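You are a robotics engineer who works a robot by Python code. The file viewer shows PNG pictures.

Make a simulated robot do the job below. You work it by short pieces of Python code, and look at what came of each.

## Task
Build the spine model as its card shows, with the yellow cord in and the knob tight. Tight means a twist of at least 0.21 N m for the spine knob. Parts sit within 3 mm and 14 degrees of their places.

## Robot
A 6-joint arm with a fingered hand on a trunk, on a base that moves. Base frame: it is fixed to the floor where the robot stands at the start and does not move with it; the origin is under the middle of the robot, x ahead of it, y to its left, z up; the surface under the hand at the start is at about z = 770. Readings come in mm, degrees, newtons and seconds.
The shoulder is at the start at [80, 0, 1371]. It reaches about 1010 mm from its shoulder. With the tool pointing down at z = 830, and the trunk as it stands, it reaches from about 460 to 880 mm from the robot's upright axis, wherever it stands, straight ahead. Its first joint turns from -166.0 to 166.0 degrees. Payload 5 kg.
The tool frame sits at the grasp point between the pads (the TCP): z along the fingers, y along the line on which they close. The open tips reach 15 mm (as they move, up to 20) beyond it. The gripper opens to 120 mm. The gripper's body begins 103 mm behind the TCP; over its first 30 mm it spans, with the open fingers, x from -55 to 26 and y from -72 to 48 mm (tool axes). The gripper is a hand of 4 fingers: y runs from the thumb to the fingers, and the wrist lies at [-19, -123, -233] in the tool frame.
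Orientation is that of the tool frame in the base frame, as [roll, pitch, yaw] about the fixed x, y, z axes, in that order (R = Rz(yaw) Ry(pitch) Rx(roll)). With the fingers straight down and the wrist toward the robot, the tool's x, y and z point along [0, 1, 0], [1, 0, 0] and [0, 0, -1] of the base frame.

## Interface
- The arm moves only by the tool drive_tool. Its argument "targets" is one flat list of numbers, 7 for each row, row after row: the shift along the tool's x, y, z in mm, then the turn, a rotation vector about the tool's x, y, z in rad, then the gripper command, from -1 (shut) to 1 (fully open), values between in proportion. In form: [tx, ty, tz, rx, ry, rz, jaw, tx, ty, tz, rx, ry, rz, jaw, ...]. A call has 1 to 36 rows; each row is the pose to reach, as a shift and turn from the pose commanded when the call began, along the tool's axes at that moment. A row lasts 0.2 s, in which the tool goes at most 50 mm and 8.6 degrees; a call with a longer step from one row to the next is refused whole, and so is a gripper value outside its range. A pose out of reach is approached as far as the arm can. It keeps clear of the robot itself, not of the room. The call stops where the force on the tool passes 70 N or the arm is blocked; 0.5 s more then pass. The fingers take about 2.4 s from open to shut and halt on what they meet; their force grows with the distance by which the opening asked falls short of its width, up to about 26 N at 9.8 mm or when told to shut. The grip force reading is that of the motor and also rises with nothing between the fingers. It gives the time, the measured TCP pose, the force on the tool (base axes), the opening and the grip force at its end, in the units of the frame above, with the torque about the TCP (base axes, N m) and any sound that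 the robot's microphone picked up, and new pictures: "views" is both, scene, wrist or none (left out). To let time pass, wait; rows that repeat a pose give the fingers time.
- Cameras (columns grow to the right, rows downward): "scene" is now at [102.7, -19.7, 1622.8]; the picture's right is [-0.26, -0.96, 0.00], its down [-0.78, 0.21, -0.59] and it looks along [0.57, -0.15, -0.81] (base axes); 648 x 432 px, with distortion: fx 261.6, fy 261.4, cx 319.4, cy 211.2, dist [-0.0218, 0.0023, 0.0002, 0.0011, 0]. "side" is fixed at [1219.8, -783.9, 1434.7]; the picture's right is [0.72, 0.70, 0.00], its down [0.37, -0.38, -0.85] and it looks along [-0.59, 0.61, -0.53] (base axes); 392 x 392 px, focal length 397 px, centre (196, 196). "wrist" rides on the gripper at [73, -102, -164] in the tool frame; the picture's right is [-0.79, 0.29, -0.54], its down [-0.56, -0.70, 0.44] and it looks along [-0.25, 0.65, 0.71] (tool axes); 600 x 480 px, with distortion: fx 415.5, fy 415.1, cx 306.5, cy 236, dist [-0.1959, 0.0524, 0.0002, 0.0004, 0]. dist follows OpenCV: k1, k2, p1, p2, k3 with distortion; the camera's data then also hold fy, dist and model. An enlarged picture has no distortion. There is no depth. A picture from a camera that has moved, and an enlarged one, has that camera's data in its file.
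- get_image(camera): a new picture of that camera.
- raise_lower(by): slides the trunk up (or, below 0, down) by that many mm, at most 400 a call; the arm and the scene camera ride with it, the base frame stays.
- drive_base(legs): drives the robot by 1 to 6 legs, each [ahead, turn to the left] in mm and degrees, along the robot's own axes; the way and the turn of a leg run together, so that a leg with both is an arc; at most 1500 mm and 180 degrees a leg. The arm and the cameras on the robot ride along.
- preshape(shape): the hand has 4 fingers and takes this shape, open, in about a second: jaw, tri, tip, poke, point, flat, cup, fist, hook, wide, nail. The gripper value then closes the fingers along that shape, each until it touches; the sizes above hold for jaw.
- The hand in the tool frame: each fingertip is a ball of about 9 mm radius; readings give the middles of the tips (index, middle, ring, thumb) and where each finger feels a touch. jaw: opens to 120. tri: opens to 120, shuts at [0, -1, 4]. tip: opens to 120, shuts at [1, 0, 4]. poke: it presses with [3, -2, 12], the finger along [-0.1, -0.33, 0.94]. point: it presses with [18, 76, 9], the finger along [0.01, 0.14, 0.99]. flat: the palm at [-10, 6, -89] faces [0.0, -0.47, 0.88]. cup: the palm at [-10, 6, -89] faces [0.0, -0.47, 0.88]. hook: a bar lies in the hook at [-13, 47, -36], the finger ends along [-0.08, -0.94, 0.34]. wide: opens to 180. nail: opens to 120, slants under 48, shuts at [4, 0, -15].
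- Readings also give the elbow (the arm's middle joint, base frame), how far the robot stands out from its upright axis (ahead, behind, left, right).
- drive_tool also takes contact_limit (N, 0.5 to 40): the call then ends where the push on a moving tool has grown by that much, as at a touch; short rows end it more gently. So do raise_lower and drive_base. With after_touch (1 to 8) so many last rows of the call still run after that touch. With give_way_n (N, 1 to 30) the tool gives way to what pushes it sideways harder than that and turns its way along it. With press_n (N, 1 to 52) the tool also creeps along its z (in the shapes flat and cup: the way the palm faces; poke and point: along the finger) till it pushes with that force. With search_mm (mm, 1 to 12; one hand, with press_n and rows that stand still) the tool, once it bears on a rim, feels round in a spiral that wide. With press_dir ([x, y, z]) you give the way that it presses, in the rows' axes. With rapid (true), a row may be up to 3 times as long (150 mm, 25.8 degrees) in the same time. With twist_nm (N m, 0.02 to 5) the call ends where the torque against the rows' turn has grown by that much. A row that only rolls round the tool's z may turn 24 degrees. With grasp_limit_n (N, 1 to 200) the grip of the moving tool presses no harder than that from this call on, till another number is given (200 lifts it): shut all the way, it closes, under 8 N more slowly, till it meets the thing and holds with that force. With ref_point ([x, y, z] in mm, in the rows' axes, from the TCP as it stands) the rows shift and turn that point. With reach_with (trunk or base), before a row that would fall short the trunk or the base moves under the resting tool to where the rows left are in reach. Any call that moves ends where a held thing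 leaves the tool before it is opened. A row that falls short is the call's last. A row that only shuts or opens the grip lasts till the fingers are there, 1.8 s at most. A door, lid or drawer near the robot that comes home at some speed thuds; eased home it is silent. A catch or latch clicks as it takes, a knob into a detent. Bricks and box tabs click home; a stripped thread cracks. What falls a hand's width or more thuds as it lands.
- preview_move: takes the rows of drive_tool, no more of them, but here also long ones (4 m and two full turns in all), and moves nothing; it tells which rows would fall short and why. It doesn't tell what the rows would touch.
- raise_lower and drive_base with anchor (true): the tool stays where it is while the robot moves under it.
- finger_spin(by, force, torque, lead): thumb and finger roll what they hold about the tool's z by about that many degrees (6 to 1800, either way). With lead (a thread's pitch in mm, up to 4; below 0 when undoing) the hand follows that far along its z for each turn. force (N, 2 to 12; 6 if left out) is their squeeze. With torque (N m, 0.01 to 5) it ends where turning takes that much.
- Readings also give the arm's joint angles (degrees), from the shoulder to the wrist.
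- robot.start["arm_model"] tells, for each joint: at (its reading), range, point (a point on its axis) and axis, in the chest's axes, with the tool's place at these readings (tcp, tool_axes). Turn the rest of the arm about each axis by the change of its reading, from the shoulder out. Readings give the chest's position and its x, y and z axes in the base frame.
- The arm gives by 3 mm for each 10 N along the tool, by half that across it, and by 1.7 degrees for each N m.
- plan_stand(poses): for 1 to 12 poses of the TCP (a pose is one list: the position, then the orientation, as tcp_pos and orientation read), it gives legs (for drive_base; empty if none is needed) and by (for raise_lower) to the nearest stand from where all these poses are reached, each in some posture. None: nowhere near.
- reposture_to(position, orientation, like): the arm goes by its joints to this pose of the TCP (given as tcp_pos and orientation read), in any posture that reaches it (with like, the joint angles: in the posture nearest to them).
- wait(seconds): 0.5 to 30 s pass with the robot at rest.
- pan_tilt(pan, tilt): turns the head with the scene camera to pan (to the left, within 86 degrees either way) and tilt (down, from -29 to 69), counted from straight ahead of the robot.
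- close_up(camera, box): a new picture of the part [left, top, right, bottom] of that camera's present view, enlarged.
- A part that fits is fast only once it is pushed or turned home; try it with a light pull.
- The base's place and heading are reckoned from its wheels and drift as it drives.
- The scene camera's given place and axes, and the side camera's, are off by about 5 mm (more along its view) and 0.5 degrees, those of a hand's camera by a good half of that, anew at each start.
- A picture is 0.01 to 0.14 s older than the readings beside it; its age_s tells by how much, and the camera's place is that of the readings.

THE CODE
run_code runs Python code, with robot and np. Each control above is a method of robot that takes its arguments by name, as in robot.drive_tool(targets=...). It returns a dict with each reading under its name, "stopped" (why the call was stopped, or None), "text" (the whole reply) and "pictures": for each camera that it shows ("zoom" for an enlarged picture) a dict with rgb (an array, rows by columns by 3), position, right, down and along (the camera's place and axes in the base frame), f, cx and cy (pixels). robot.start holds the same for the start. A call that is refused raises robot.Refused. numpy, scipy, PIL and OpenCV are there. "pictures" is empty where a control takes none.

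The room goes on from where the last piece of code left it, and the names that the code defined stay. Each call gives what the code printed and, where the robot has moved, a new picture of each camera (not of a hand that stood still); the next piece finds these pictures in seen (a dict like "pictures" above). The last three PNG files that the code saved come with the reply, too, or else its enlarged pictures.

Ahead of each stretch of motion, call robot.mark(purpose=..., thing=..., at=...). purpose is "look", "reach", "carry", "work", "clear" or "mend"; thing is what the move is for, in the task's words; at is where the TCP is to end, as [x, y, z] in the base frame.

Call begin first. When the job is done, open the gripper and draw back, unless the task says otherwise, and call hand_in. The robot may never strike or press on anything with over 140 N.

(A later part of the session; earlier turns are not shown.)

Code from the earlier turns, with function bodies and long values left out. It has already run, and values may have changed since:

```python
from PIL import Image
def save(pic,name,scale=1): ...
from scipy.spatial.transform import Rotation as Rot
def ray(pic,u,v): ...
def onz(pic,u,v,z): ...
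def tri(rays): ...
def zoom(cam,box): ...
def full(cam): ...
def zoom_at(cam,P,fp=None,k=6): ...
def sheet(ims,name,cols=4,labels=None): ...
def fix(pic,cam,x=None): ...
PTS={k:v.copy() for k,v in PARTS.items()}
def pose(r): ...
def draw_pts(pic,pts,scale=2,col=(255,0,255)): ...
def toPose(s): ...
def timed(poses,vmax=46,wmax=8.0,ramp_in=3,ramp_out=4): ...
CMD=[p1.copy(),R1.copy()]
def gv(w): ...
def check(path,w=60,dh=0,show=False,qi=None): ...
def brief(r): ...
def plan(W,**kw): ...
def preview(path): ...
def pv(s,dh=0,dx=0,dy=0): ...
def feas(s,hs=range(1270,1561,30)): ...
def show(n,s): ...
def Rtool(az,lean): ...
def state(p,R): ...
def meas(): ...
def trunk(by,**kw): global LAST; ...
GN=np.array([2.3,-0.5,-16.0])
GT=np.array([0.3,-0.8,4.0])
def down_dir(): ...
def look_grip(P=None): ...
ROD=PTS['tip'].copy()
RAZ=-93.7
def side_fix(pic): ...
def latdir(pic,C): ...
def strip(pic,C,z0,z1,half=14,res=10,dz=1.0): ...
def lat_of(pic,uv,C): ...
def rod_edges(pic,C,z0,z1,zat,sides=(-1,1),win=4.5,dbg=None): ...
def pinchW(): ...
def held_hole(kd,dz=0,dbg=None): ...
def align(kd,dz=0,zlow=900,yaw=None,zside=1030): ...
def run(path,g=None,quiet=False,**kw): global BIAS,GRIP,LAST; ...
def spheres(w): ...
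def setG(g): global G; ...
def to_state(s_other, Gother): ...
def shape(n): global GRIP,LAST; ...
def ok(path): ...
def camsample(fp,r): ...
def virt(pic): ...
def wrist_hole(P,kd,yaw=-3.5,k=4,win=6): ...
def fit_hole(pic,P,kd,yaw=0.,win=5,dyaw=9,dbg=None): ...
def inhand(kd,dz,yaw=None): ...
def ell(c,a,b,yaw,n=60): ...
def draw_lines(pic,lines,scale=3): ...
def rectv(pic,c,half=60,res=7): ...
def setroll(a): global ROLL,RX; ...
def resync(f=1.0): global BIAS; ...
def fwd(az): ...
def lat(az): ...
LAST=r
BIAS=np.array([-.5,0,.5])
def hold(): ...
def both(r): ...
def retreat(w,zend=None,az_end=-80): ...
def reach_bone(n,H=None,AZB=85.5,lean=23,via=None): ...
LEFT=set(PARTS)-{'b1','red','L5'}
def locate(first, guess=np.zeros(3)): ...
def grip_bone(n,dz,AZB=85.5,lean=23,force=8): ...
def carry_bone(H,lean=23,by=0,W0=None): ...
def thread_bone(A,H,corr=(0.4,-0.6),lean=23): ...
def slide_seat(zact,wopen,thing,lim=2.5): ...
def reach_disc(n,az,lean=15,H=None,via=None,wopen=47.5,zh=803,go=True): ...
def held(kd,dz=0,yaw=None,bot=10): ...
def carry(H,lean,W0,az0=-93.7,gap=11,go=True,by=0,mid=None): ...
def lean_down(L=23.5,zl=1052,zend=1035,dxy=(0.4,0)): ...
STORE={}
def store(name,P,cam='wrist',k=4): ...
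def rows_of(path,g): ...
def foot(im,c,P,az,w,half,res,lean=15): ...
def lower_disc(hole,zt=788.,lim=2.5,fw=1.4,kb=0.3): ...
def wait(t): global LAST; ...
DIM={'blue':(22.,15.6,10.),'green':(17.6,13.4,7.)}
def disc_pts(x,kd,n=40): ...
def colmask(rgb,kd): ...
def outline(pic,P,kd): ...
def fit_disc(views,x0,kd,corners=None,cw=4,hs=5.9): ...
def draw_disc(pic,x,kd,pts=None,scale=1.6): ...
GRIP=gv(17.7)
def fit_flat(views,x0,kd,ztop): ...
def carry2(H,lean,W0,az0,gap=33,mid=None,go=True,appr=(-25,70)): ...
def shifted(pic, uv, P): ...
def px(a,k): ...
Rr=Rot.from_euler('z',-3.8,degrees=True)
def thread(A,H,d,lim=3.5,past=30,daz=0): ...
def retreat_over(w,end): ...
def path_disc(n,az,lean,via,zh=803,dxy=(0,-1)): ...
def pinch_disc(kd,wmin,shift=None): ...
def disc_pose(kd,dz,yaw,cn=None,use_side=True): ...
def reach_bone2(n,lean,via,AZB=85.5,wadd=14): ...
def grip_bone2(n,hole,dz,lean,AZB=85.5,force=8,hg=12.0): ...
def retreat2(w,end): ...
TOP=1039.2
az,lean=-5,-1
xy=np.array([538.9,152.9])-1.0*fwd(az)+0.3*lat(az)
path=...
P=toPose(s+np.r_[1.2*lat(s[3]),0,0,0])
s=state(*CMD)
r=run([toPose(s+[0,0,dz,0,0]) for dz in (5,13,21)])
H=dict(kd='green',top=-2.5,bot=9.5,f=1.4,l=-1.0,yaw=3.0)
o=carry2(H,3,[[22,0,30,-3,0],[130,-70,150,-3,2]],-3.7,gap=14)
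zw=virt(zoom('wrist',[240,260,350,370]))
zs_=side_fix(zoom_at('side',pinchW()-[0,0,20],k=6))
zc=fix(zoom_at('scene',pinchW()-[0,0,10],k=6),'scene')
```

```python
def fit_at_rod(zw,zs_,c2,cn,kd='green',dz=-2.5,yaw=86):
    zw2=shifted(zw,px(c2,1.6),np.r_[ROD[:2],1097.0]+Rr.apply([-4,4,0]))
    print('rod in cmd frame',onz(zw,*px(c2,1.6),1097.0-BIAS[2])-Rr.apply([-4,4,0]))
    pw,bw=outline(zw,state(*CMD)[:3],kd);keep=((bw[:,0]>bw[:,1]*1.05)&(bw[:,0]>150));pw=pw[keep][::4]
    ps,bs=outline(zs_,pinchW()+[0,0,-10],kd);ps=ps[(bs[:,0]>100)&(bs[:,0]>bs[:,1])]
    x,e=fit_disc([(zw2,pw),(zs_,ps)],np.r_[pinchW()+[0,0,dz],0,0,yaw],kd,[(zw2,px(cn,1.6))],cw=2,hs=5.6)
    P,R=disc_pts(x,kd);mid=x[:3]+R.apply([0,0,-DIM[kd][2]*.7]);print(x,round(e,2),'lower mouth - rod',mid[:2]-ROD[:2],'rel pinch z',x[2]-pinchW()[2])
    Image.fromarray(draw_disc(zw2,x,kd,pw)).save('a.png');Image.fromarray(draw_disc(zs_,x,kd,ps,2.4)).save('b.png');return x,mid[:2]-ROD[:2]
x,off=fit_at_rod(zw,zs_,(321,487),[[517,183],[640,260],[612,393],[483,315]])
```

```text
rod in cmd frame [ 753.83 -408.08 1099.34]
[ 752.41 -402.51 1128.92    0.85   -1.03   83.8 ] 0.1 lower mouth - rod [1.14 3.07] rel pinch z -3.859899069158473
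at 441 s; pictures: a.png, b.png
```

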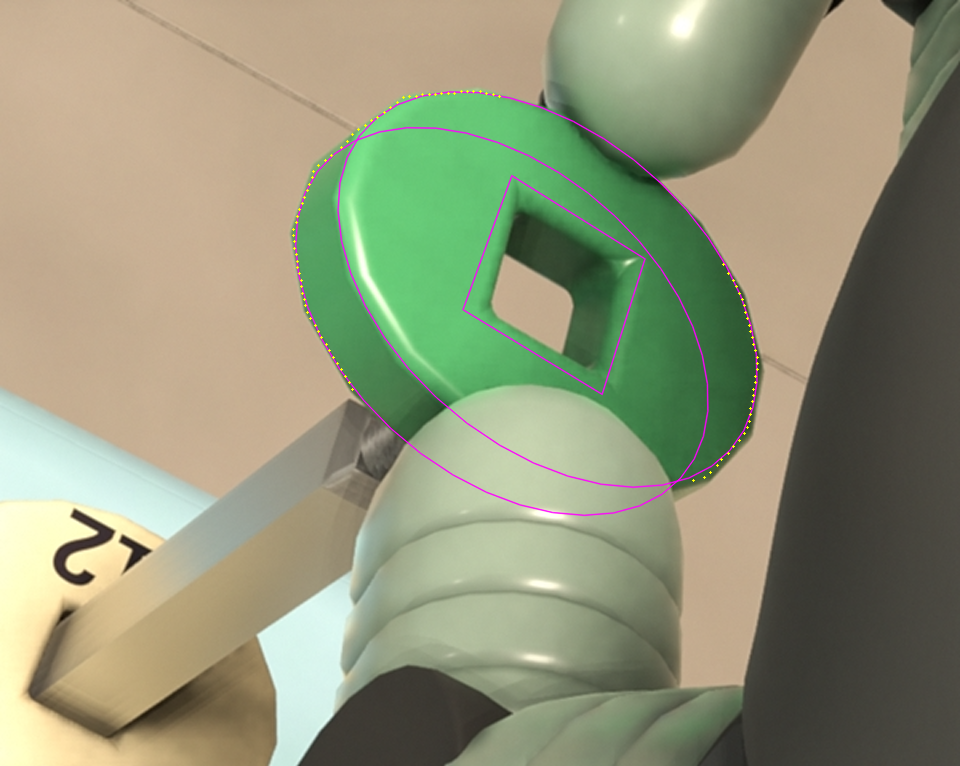

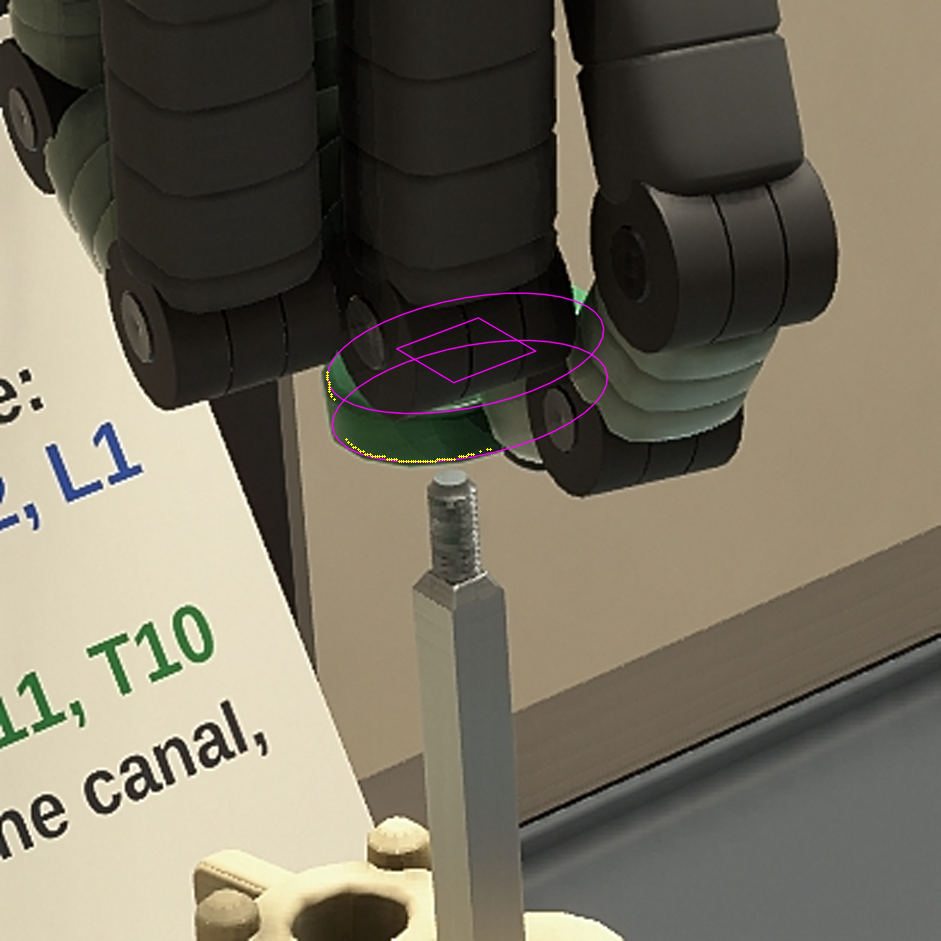

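```python
A=dict(P=np.r_[x[:2],1129.3]);H['top']=-3;H['bot']=10
r=thread(A,H,np.array([-0.5,-2.6]),daz=0,past=30)
def seat_disc(zact,L,wopen,thing,at):
    s=state(*CMD);F=np.array(LAST['contact_force'][:2]);XY=s[:2]+np.clip(0.5*F*(abs(F)>0.9),-1.2,1.2);zc=zact-BIAS[2]
    zs=list(np.arange(s[2]-3,zc+6,-4.9))+list(zc+np.array([4.5,2.5,1,-.5,-2,-3.5,-5]))
    path=[toPose(np.r_[XY,z,s[3],np.interp(z,[zc+8,s[2]],[L,s[4]])]) for z in zs if z<s[2]]
    T=check(path,w=30);assert ok(path)
    r=run(path,contact_limit=3.5);print(r.get('touch'),'expected',zact)
    if pinchW()[2]<zact+3.5:
        robot.mark(purpose='clear',thing=thing,at=at);r=run(hold(),gv(wopen))
    save(fix(zoom_at('scene',pinchW(),k=6),'scene'),'c.png',1.6);save(zoom('wrist',[240,220,375,400]),'b.png',1.6)
if not r['stopped'] and both(r): seat_disc(TOP+10,6,36,'green disc',[690.,-255.,1100.])
else: look_grip()
```

```text
t 444.2 stopped None | pinch [ 753.17 -409.39 1094.48   -6.69    3.2 ] | err [-0.31  0.18 -3.6 ] [0.22 0.18 0.01] | F [1.8, -1.0, -1.2] T [0.04, 0.04, -0.02] | w 19.7 2.9 | tips [4.1, 18.5, -13.8] [2.9, -21.1, -17.2] | h 1448.4 q [ 44.  41.   0.  80.  25. -90. -30.]
[[1.0, 11.6, -6.9], None, None, [3.7, -14.5, -6.5]]
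in hand: forward 1.52 toward index -2.22 yaw 10.3 [11.8 11.4]
rows 15 ikerr 0.0 j4min 74 j6min -90 armaxis-card 140 hand-card 213 hand-rod 4 lowest 1036
t 445.7 stopped stopped in row 5: the force on the tool changed by as much as was asked; the commanded pose now lies on the row's line, as far along as the tool got | pinch [ 752.7  -409.35 1083.11   -6.59    4.5 ] | err [-1.64  0.82 -3.08] [0.56 0.03 0.11] | F [0.1, -2.7, -0.5] T [0.0, 0.0, 0.02] | w 19.2 5.1 | tips [5.5, 17.8, -14.3] [2.5, -21.2, -15.2] | h 1448.4 q [ 45.  40.   0.  78.  26. -88. -30.]
[[2.6, 12.4, -6.8], None, None, [3.8, -16.0, -7.6]] expected 1049.2
at 446 s; pictures: scene, wrist, side, c.png, b.png
```

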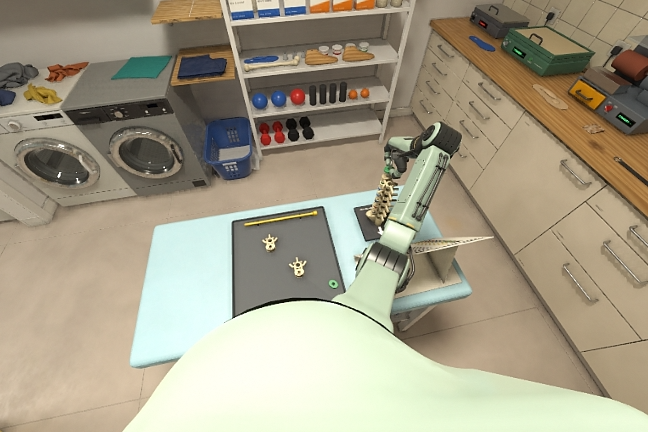

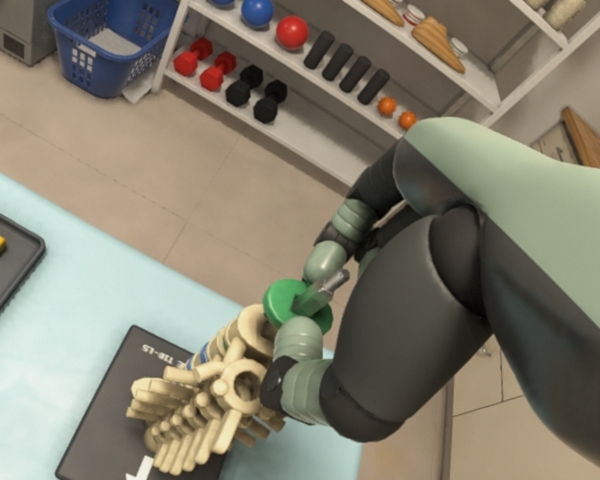

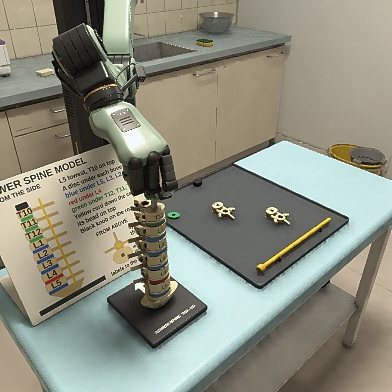

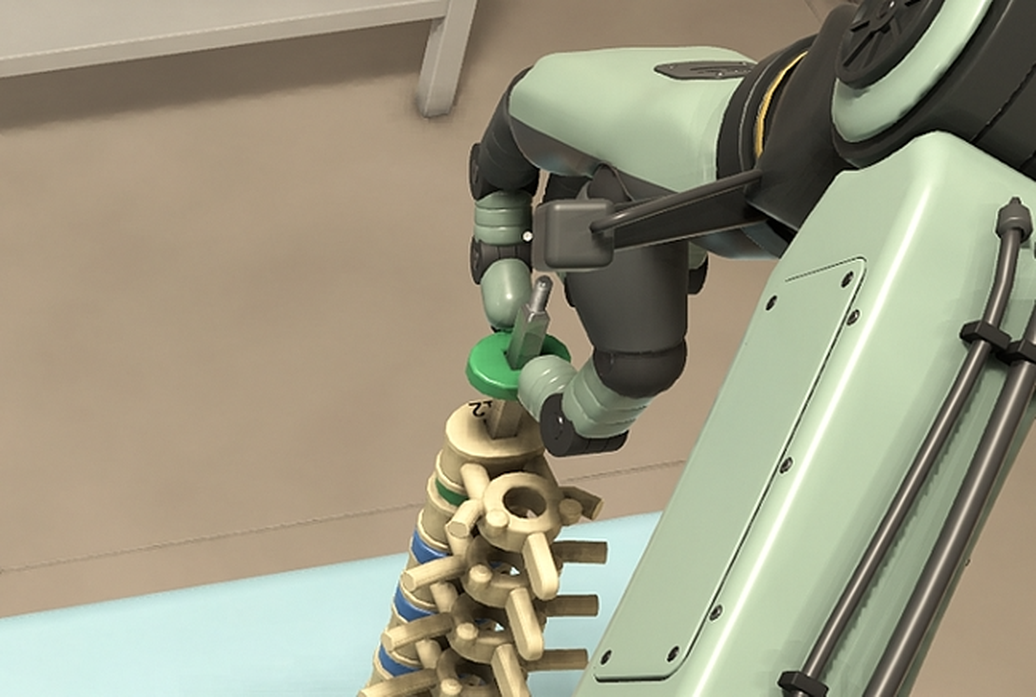

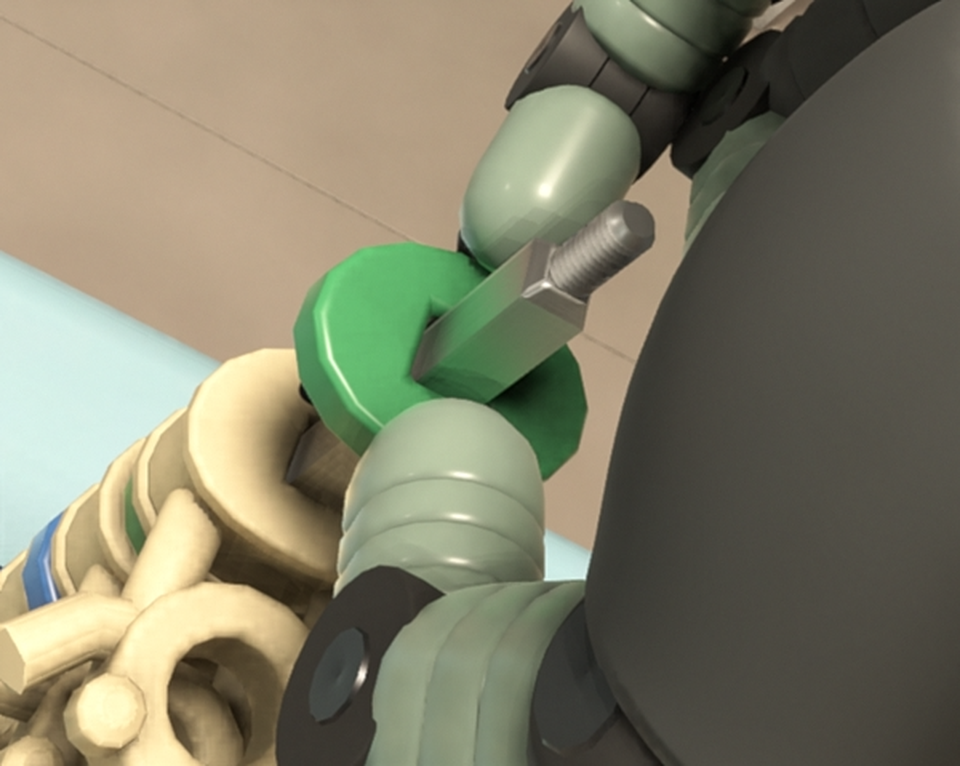

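```python
CMD[1]=Rot.from_rotvec(Rot.from_matrix(pose(LAST)[1]@CMD[1].T).as_rotvec()*0.7).as_matrix()@CMD[1]
s=state(*CMD);zact=TOP+14.5;zc=zact-BIAS[2]
zs=list(np.arange(s[2]-2,zc+5,-4.5))+list(zc+np.array([3,1.5,0,-1.5,-3]))
r=run([toPose(np.r_[s[:2]+[-0.2,-1.3],z,s[3:]]) for z in zs],contact_limit=5.5);print(r.get('touch'))
if pinchW()[2]<zact+4:
    robot.mark(purpose='clear',thing='green disc',at=[690.,-255.,1100.]);r=run(hold(),gv(36))
save(fix(zoom_at('scene',pinchW(),k=6),'scene'),'c.png',1.6);save(zoom('wrist',[240,220,375,400]),'b.png',1.6)
```

```text
t 448.6 stopped stopped in row 10: the force on the tool changed by as much as was asked; the commanded pose now lies on the row's line, as far along as the tool got | pinch [ 752.67 -411.04 1054.3    -6.7     4.5 ] | err [-1.46  0.42 -3.09] [ 0.17 -0.02 -0.08] | F [1.6, 0.8, 2.7] T [0.04, 0.0, -0.01] | w 18.9 5.2 | tips [4.2, 17.9, -13.7] [3.1, -21.1, -17.5] | h 1450.5 q [ 45.  39.   0.  76.  26. -85. -32.]
[[3.1, 11.7, -7.2], None, None, [1.7, -15.9, -8.1]]
t 450.1 stopped None | pinch [ 754.02 -409.78 1052.01   -6.58    4.6 ] | err [-0.16  1.72 -5.39] [0.29 0.17 0.04] | F [0.6, 0.5, -0.1] T [-0.01, -0.01, -0.02] | w 36.9 0.1 | tips [2.9, 28.5, -14.4] [3.3, -29.0, -16.0] | h 1450.5 q [ 45.  39.   0.  76.  26. -85. -32.]
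at 450 s; pictures: scene, wrist, side, c.png, b.png
```

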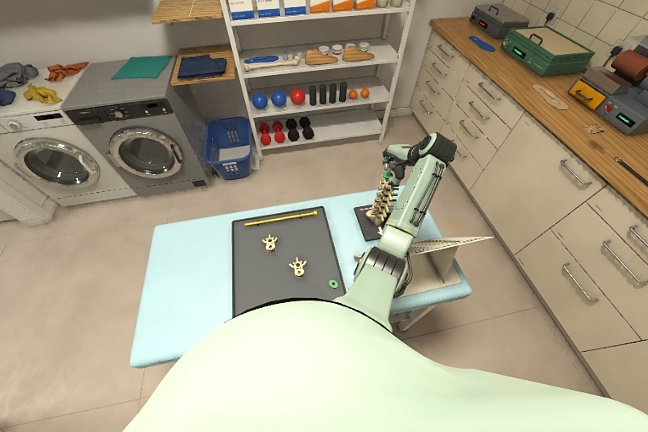

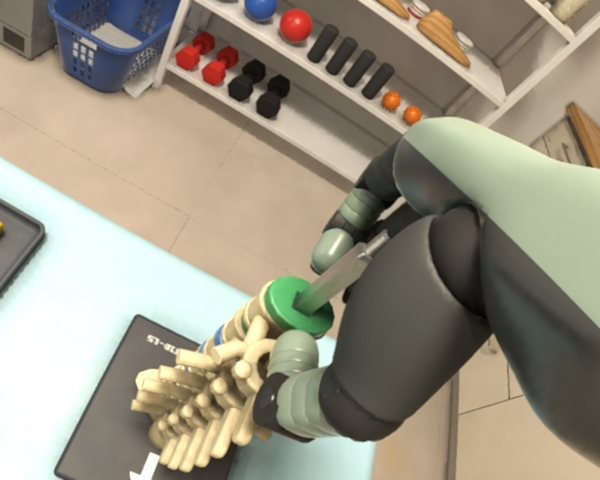

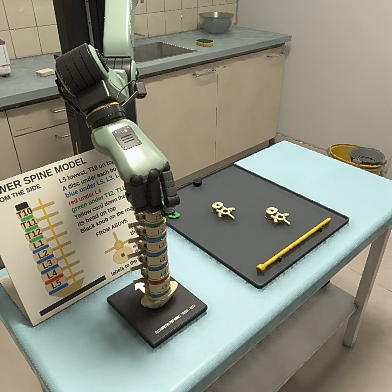

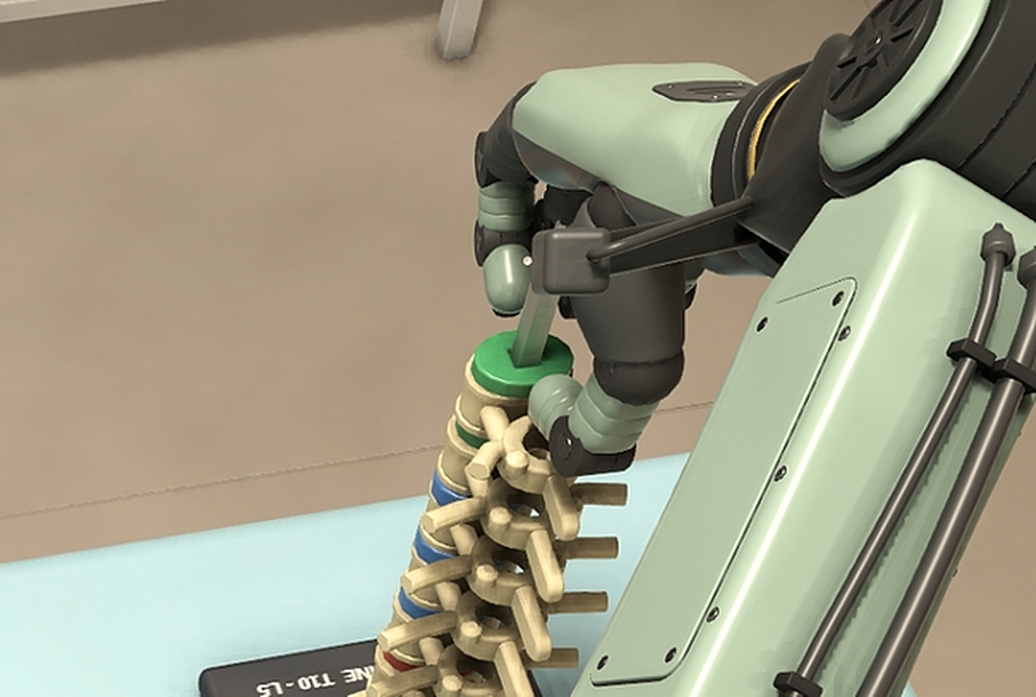

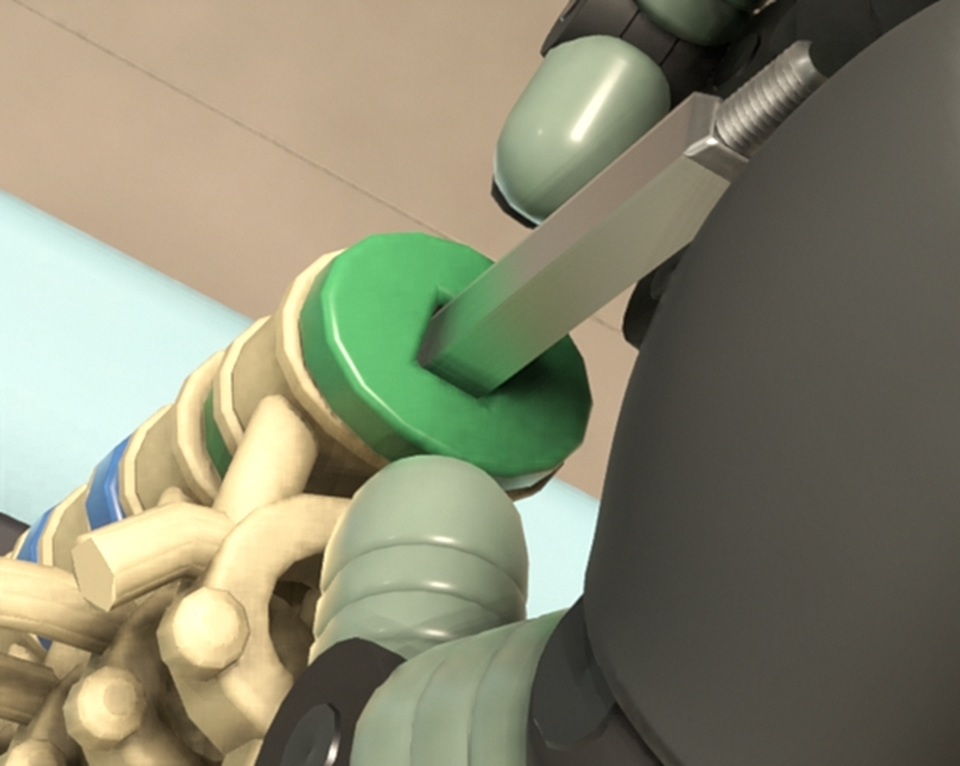

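```python
TOP=1046.2;setroll(1.8)
def retreat_over(w,end):
    s=state(*CMD);f=np.r_[fwd(s[3]),0,0,0]
    path=plan([s-1*f+[0,0,25,0,0],np.r_[(s-3*f)[:2],1125,s[3],s[4]+1],np.r_[(s-3*f)[:2]+[-5,5],1165,s[3],8],[730,-350,1160,0.5*(s[3]+end[3]),10],end])
    T=check(path,w=w);print(T[:,5].round(0))
    assert ok(path) and T[:,3].min()>75 and T[:,4].min()>30 and T[2:,5].min()>3
    r=run(path);resync()
retreat_over(37,[705,-255,1105,10,10])
shape('tip');brief(LAST)
print(feas([726,43,790,85.5,8],hs=[1430,1450,1470,1490]))
sh=reach_bone2('T11',8,[[720,-90,990,50,8]])
```

```text
rows 10 ikerr 0.0 j4min 76 j6min -106 armaxis-card 143 hand-card 199 hand-rod 6 lowest 1057
[ 6.  6. 11. 35. 44. 45. 60. 78. 91. 97.]
t 453.0 stopped None | pinch [ 704.89 -253.79 1101.03   10.08   10.4 ] | err [-0.1   1.32 -3.97] [ 0.41 -0.03  0.08] | F [-0.3, 0.1, 0.3] T [0.01, -0.01, 0.0] | w 36.6 0.1 | tips [2.9, 28.5, -14.4] [2.8, -27.7, -15.8] | h 1450.5 q [  40.   30.    0.  100.   36. -106.  -28.]
t 453.9 stopped None | pinch [ 704.96 -252.21 1080.9    10.08   10.4 ] | err [ 0.08 -0.01  0.1 ] [ 0.16 -0.01  0.03] | F [-0.1, 0.1, 0.0] T [0.01, 0.01, -0.01] | w 117.8 0.1 | tips [-0.1, 68.6, 3.0] [1.2, -69.5, 3.0] | h 1450.5 q [  40.   30.    0.  100.   36. -106.  -28.]
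[(1430, -91, 334, 214), (1450, -87, 343, 221), (1470, -82, 358, 233)]
rows 14 ikerr 0.0 j4min 46 j6min -106 armaxis-card 141 hand-card 180 hand-rod 100 lowest 799
t 457.2 stopped None | pinch [725.38  41.71 811.76  85.29   8.2 ] | err [-1.14 -1.2   1.76] [ 0.11  0.19 -0.21] | F [0.2, -0.3, 0.2] T [-0.01, 0.0, 0.01] | w 52.6 0.0 | tips [0.5, 35.0, 5.1] [1.7, -36.0, 3.3] | h 1450.5 q [  9.  34.   0.  47.  38. -92. -94.]
shift [ 1.32 -1.26 -1.37] {'T11': np.float64(0.1)}
[725.9   44.08 798.31] -3.88505228167394 [9.3 9.2]
at 457 s; pictures: scene, wrist, side, a.png, b.png, c.png
```

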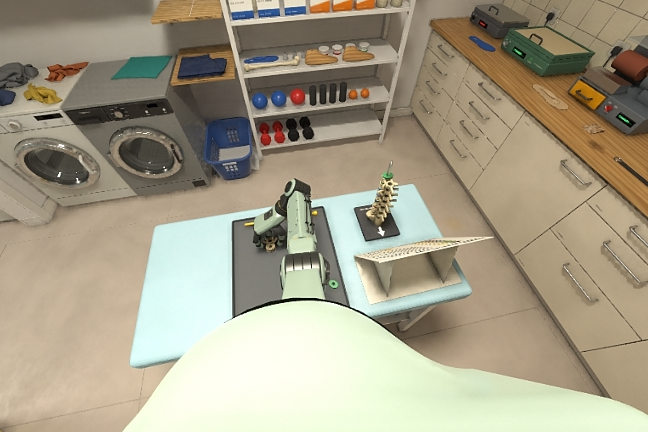

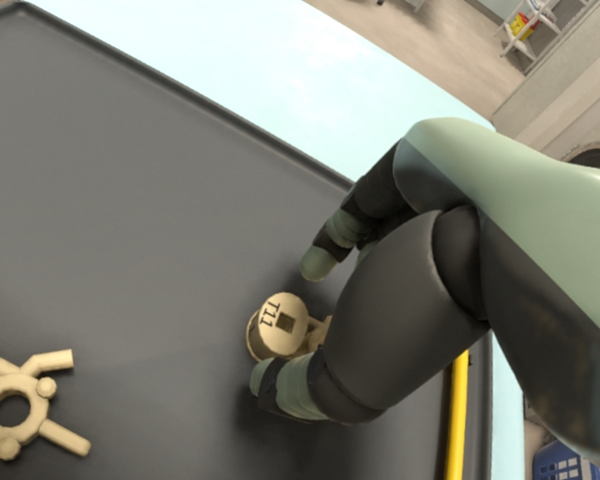

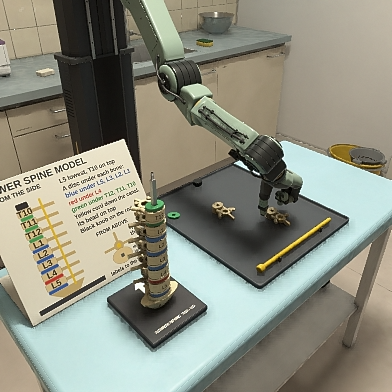

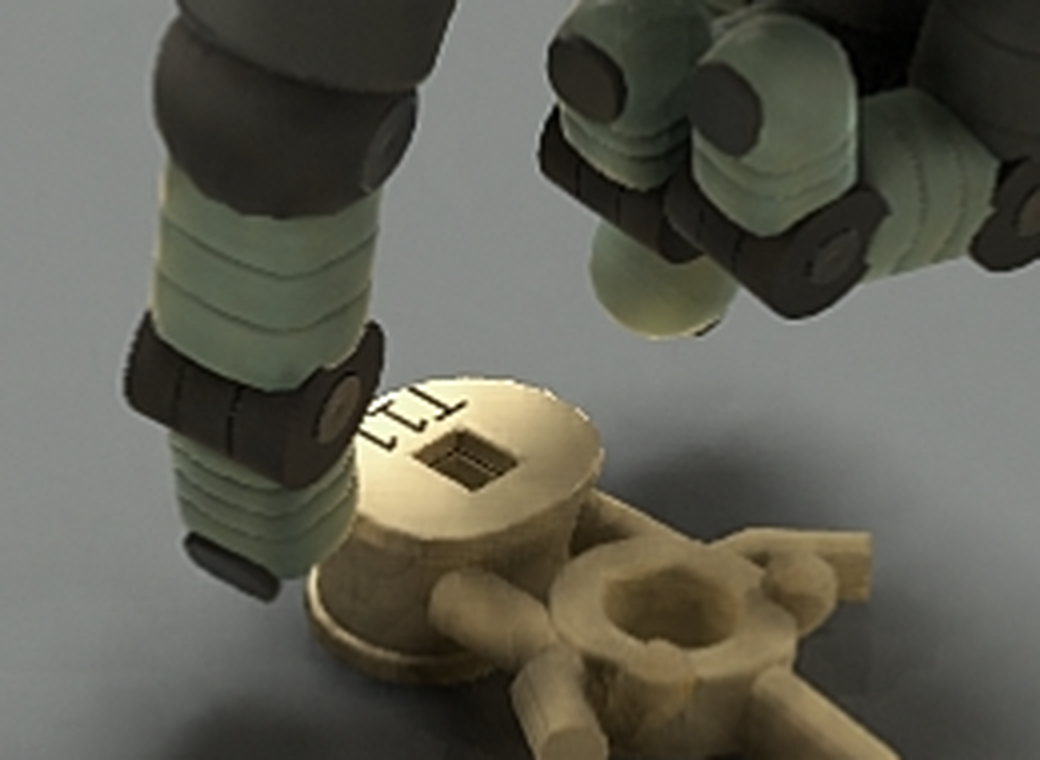

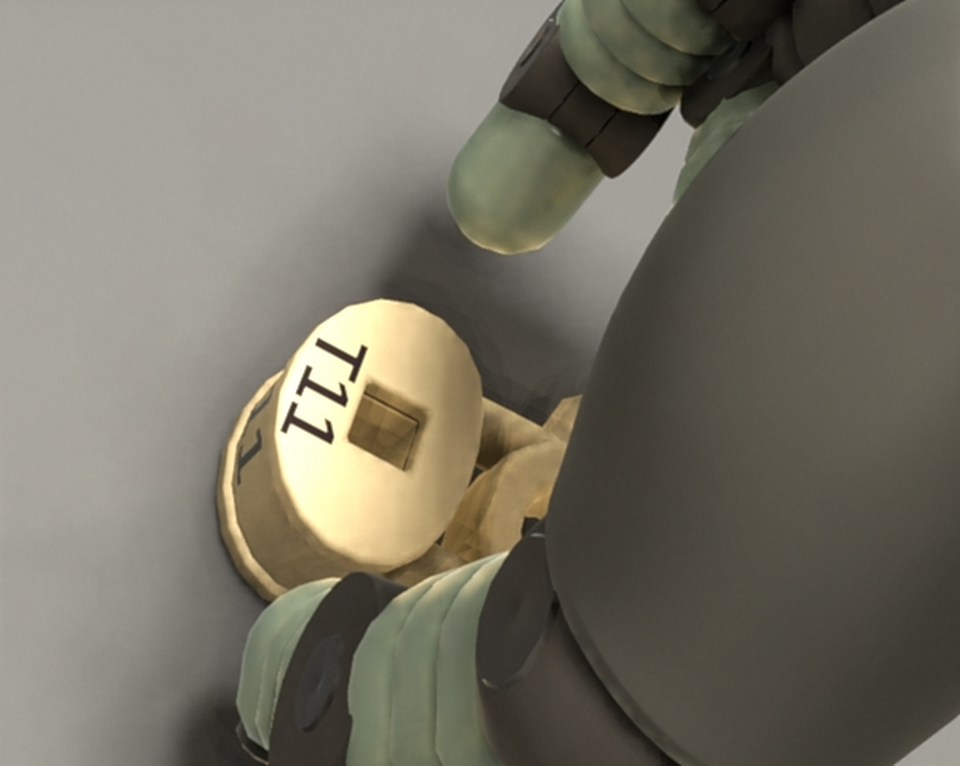

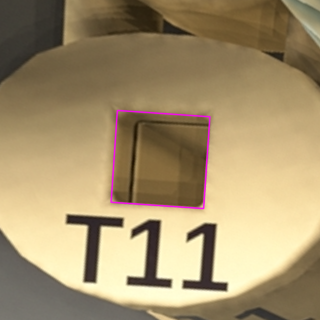

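```python
store('cord_wE',np.array([848,0,795.]),k=3);STORE['shiftE']=sh.copy()
H=grip_bone2('T11',np.array([726.2,44.5]),1.7,8,hg=11.5);print(H)
zs_=side_fix(zoom_at('side',PTS['g1']+[15,-15,0],k=6));c=np.r_[PTS['g1'][:2],785.7]
im=rectv(zs_,c,half=75,res=6)
Image.fromarray(foot(im,c,PTS['g1'],150,30,75,6)).save('a.png')
zc=fix(zoom_at('scene',PTS['g1']+[15,-15,0],k=6),'scene');im=rectv(zc,c,half=75,res=6);Image.fromarray(foot(im,c,PTS['g1'],150,30,75,6)).save('b.png')
setG(GN)
for az in (131.5,140,150,-30,-40,-48.5):
    for lean in (2,-4,-8): print(az,lean,feas(np.r_[PTS['g1'][:2],787,az,lean],hs=[1480,1510,1540,1558]))
setG(GT)
```

```text
t 458.7 stopped None | pinch [725.68  44.11 790.06  85.19   8.2 ] | err [-1.45 -0.93  1.26] [ 0.11  0.19 -0.31] | F [0.0, -0.4, -0.5] T [-0.02, 0.02, 0.0] | w 52.6 0.2 | tips [0.5, 35.0, 5.1] [1.7, -36.0, 3.3] | h 1449.4 q [  9.  35.   0.  40.  38. -88. -97.]
None
t 460.4 stopped None | pinch [725.58  44.2  790.06  85.2    8.2 ] | err [-1.55 -0.83  1.26] [ 0.02  0.2  -0.3 ] | F [0.6, -0.4, 0.1] T [-0.01, 0.01, -0.02] | w 32.4 8.2 | tips [1.3, 22.7, 4.3] [0.6, -27.4, 3.8] | h 1449.4 q [  9.  35.   0.  40.  38. -88. -97.]
[[1.9, 17.2, 4.5], None, None, [0.4, -19.7, 4.0]]
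in hand: forward 0.41 toward index -1.25 yaw 1.7 [9.5 8.8]
{'kd': 'bone', 'top': np.float64(8.615551982155921), 'bot': np.float64(13.060765637581767), 'f': np.float64(0.4097391075080011), 'l': np.float64(-1.25196943789836), 'yaw': np.float64(1.6523170141412038)}
131.5 2 [(1510, -107, 245, 101), (1540, -99, 267, 108), (1558, -92, 293, 117)]
131.5 -4 [(1510, -108, 232, 84), (1540, -100, 251, 90), (1558, -94, 269, 96)]
131.5 -8 [(1510, -108, 224, 72), (1540, -101, 242, 78), (1558, -95, 259, 84)]
140 2 [(1510, -108, 251, 115), (1540, -100, 274, 123), (1558, -91, 302, 132)]
140 -4 [(1510, -109, 240, 99), (1540, -101, 260, 105), (1558, -94, 281, 112)]
140 -8 [(1510, -109, 234, 87)]
150 2 [(1510, -109, 253, 132)]
150 -4 []
150 -8 []
-30 2 [(1540, -33, 10, 161), (1558, -30, 17, 161)]
-30 -4 [(1558, -32, 15, 174)]
-30 -8 [(1558, -34, 15, 184)]
-40 2 [(1558, -32, 13, 177)]
-40 -4 [(1558, -37, 17, 189)]
-40 -8 [(1540, -44, 14, 198), (1558, -41, 21, 198)]
-48.5 2 [(1558, -37, 14, 190)]
-48.5 -4 [(1540, -46, 16, 200), (1558, -44, 23, 200)]
-48.5 -8 [(1510, -55, 13, 208), (1540, -51, 23, 208), (1558, -48, 31, 208)]
at 460 s; pictures: scene, wrist, side, a.png, b.png
```

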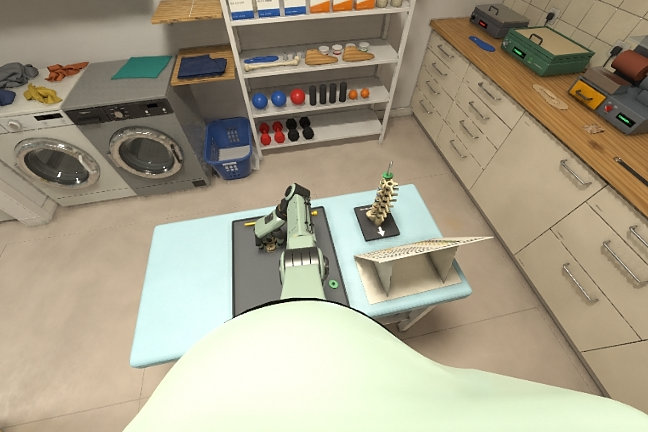

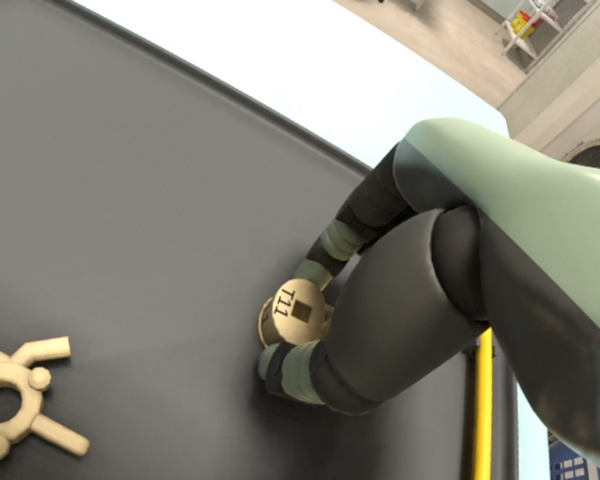

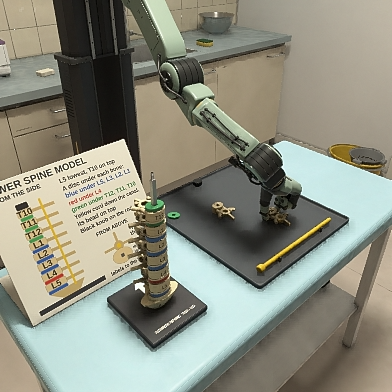

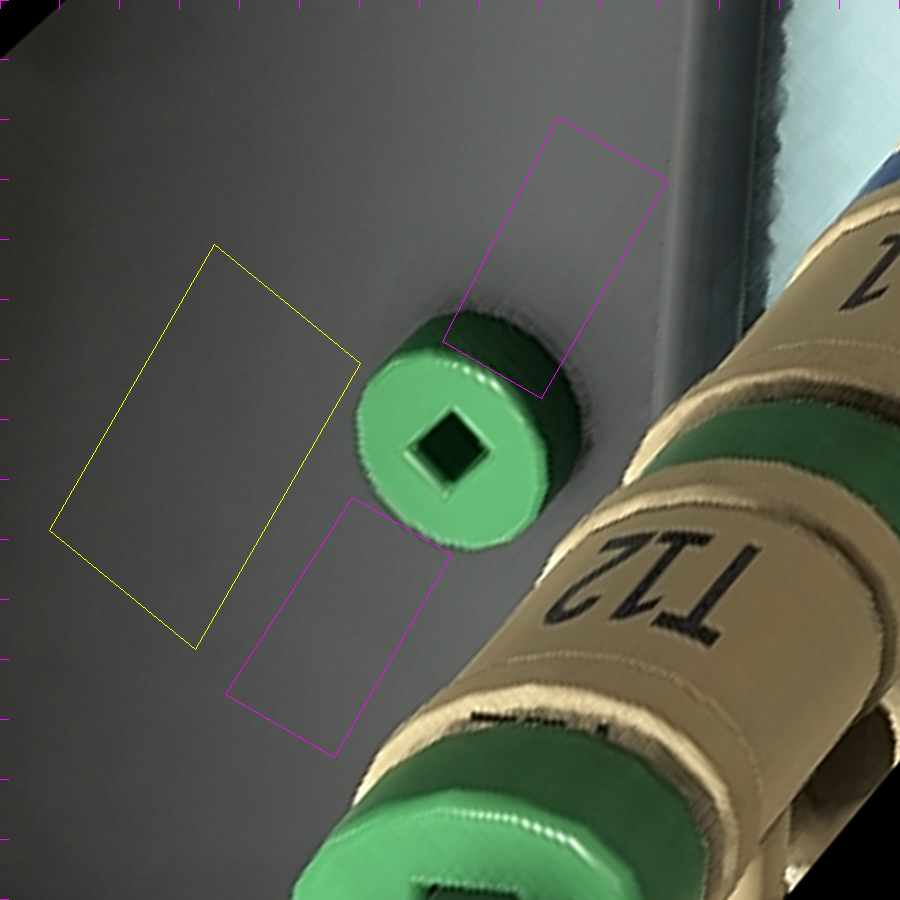

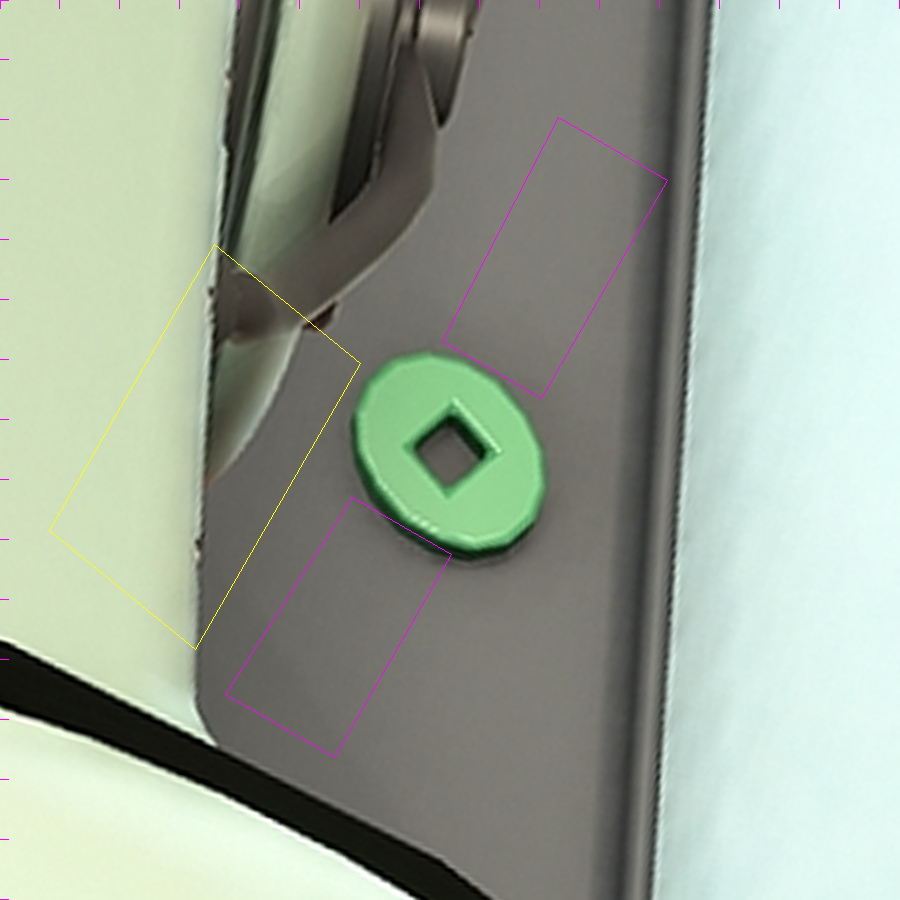

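```python
r=trunk(66);assert both(r)
H=held('bone',H['top'],yaw=-3,bot=13.0)
def align(kd,dz=0,zlow=900,yaw=None,ztop=1075):
    yaw=RAZ+90 if yaw is None else yaw
    dbg=[];P=pinchW()+[0,0,dz];fp=fix(full('wrist'),'wrist')
    w=fix(zoom_at('wrist',P,fp,4),'wrist');s=side_fix(zoom_at('side',P-[0,0,32],k=6))
    for it in range(2):
        d=dbg if it else None
        ow=fit_hole(w,P,kd,yaw,dbg=d,win=5 if not it else 2);os_=fit_hole(s,P,kd,yaw,dbg=d,win=7 if not it else 3)
        P,e=tri([ray(w,*ow['uv']),ray(s,*os_['uv'])])
    w2=fix(zoom('wrist',[190,290,340,450]),'wrist')
    rw=rod_edges(w2,ROD,ztop,zlow,P[2],sides=(-1,),dbg=dbg)
    rs=rod_edges(s,ROD,1092,1078,P[2],dbg=dbg)
    lw=lat_of(w,ow['uv'],ROD)[0]-rw[1];ls=lat_of(s,os_['uv'],ROD)[0]-rs[1]
    A=np.array([latdir(w,ROD)[0][:2],latdir(s,ROD)[0][:2]]);off=np.linalg.solve(A,[lw,ls])
    print('hole',P,'resid',round(e[0],2),'rel pinch',P-pinchW(),'yaw w/s',round(ow['yaw'],1),round(os_['yaw'],1),'size',ow['size'],os_['size'])
    print('rod wrist',np.round(rw,3),'side',np.round(rs,3),'| hole-rod',off,' by triangulation',P[:2]-ROD[:2],' by reading',pinchW()[:2]-ROD[:2])
    sheet(dbg,'c.png',4)
    return dict(off=off,P=P,yaw=(ow['yaw']+os_['yaw'])/2,w=w,s=s)
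A=carry(H,8,[[-10,-5,30,-20,0]],mid=[[690,-110,1070,0,10],[705,-240,1170,-66,9]])
```

```text
t 461.8 stopped None | pinch [726.68  44.2  855.46  85.2    8.2 ] | err [-0.45 -0.83  0.46] [ 0.02  0.2  -0.3 ] | F [-0.4, 0.4, 0.0] T [0.01, 0.03, -0.01] | w 32.6 7.5 | tips [1.3, 22.7, 4.3] [0.6, -27.4, 3.8] | h 1515.6 q [  9.  35.   0.  40.  38. -88. -97.]
in hand: forward 0.06 toward index -1.2 yaw 2.4 [9.3 9.2]
rows 30 ikerr 0.0 j4min 43 j6min -108 armaxis-card 199 hand-card 191 hand-rod 24 lowest 847
t 468.1 stopped None | pinch [ 750.62 -409.21 1134.46  -96.27    7.9 ] | err [-2.29 -2.64 -1.23] [ 0.21  0.08 -0.15] | F [-0.4, -0.2, -0.3] T [0.01, 0.01, -0.01] | w 32.3 7.5 | tips [1.3, 22.7, 4.3] [0.6, -27.4, 3.8] | h 1515.6 q [ 28.  38.   0.  83. -33. -97.  60.]
in hand: forward 0.07 toward index -1.2 yaw 2.8 [9.4 9.1]
hole [ 750.73 -407.87 1144.2 ] resid 0.3 rel pinch [0.11 1.34 9.74] yaw w/s -3.5 -3.1 size [9.3 9.1] [9.3 8.7]
rod wrist [-1.81 -1.35 -0.01] side [ 0.03  0.15 -0.  ] | hole-rod [-1.81 -1.92]  by triangulation [-0.62 -2.37]  by reading [-0.73 -3.71]
at 468 s; pictures: scene, wrist, side, c.png
```

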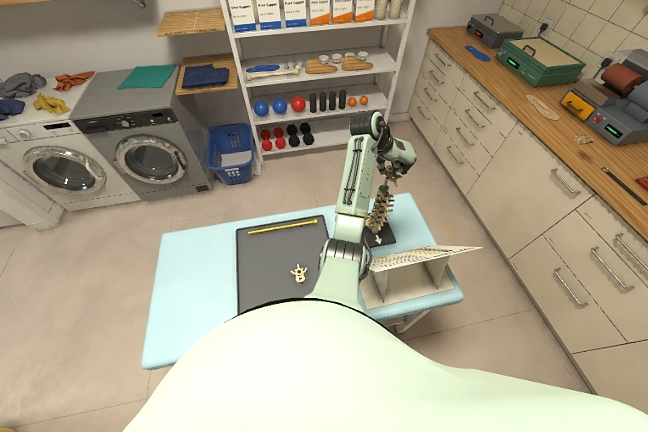

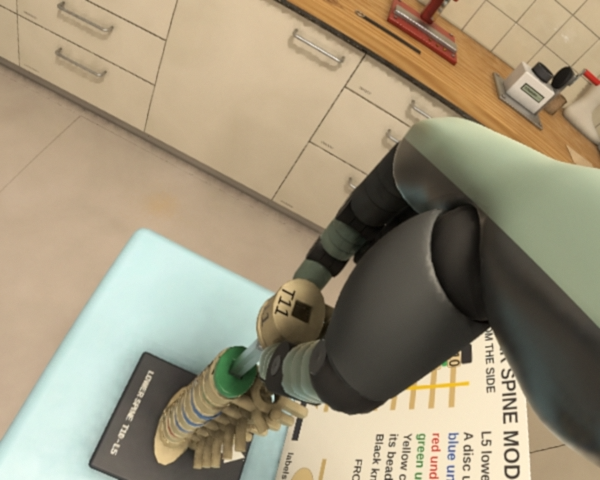

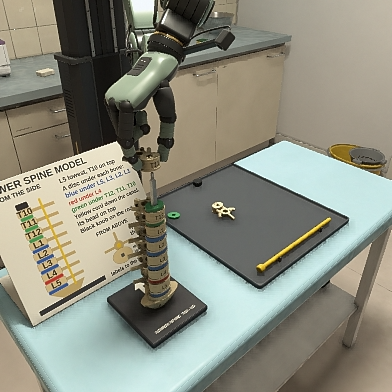

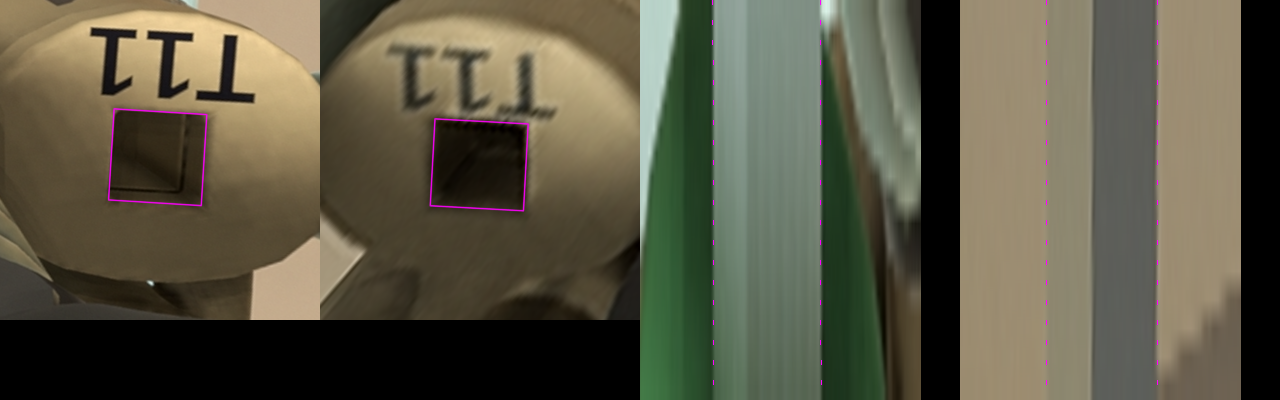

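```python
import inspect
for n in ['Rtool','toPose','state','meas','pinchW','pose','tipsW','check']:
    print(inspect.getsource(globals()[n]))
robot.mark(purpose='carry',thing='bone T11',at=[float(ROD[0]),float(ROD[1]),float(TOP+16)])
r=thread(A,H,np.array([1.4,1.9]),lim=4.5,past=39)
```

```text
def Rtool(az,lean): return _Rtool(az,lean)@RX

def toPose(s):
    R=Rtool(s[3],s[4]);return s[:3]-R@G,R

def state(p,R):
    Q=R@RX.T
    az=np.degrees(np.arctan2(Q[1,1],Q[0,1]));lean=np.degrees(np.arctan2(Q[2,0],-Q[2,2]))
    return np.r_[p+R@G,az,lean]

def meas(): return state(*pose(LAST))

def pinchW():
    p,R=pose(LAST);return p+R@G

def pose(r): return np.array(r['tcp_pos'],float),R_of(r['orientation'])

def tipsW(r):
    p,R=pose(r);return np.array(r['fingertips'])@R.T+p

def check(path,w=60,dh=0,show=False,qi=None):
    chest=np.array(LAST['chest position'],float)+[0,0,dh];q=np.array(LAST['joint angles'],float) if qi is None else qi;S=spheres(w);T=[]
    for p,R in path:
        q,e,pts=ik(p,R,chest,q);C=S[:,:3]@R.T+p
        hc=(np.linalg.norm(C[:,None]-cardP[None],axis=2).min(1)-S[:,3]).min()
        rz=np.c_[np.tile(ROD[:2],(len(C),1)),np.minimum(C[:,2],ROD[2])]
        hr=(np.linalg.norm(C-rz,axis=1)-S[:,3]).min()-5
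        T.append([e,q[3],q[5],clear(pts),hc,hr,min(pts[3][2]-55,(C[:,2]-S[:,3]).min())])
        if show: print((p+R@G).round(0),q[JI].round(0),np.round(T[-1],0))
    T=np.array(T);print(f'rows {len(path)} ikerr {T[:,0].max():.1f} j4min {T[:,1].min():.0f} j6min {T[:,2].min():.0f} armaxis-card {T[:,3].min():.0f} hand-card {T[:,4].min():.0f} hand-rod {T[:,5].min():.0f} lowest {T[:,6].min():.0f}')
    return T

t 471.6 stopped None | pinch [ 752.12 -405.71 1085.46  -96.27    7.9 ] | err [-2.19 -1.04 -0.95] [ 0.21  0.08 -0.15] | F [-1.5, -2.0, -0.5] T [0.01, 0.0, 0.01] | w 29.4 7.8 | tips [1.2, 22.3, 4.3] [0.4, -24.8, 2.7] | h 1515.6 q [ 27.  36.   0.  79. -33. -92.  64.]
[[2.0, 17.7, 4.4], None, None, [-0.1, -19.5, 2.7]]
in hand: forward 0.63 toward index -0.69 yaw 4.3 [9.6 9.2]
at 472 s; pictures: scene, wrist, side, 1291_zoom.png
```

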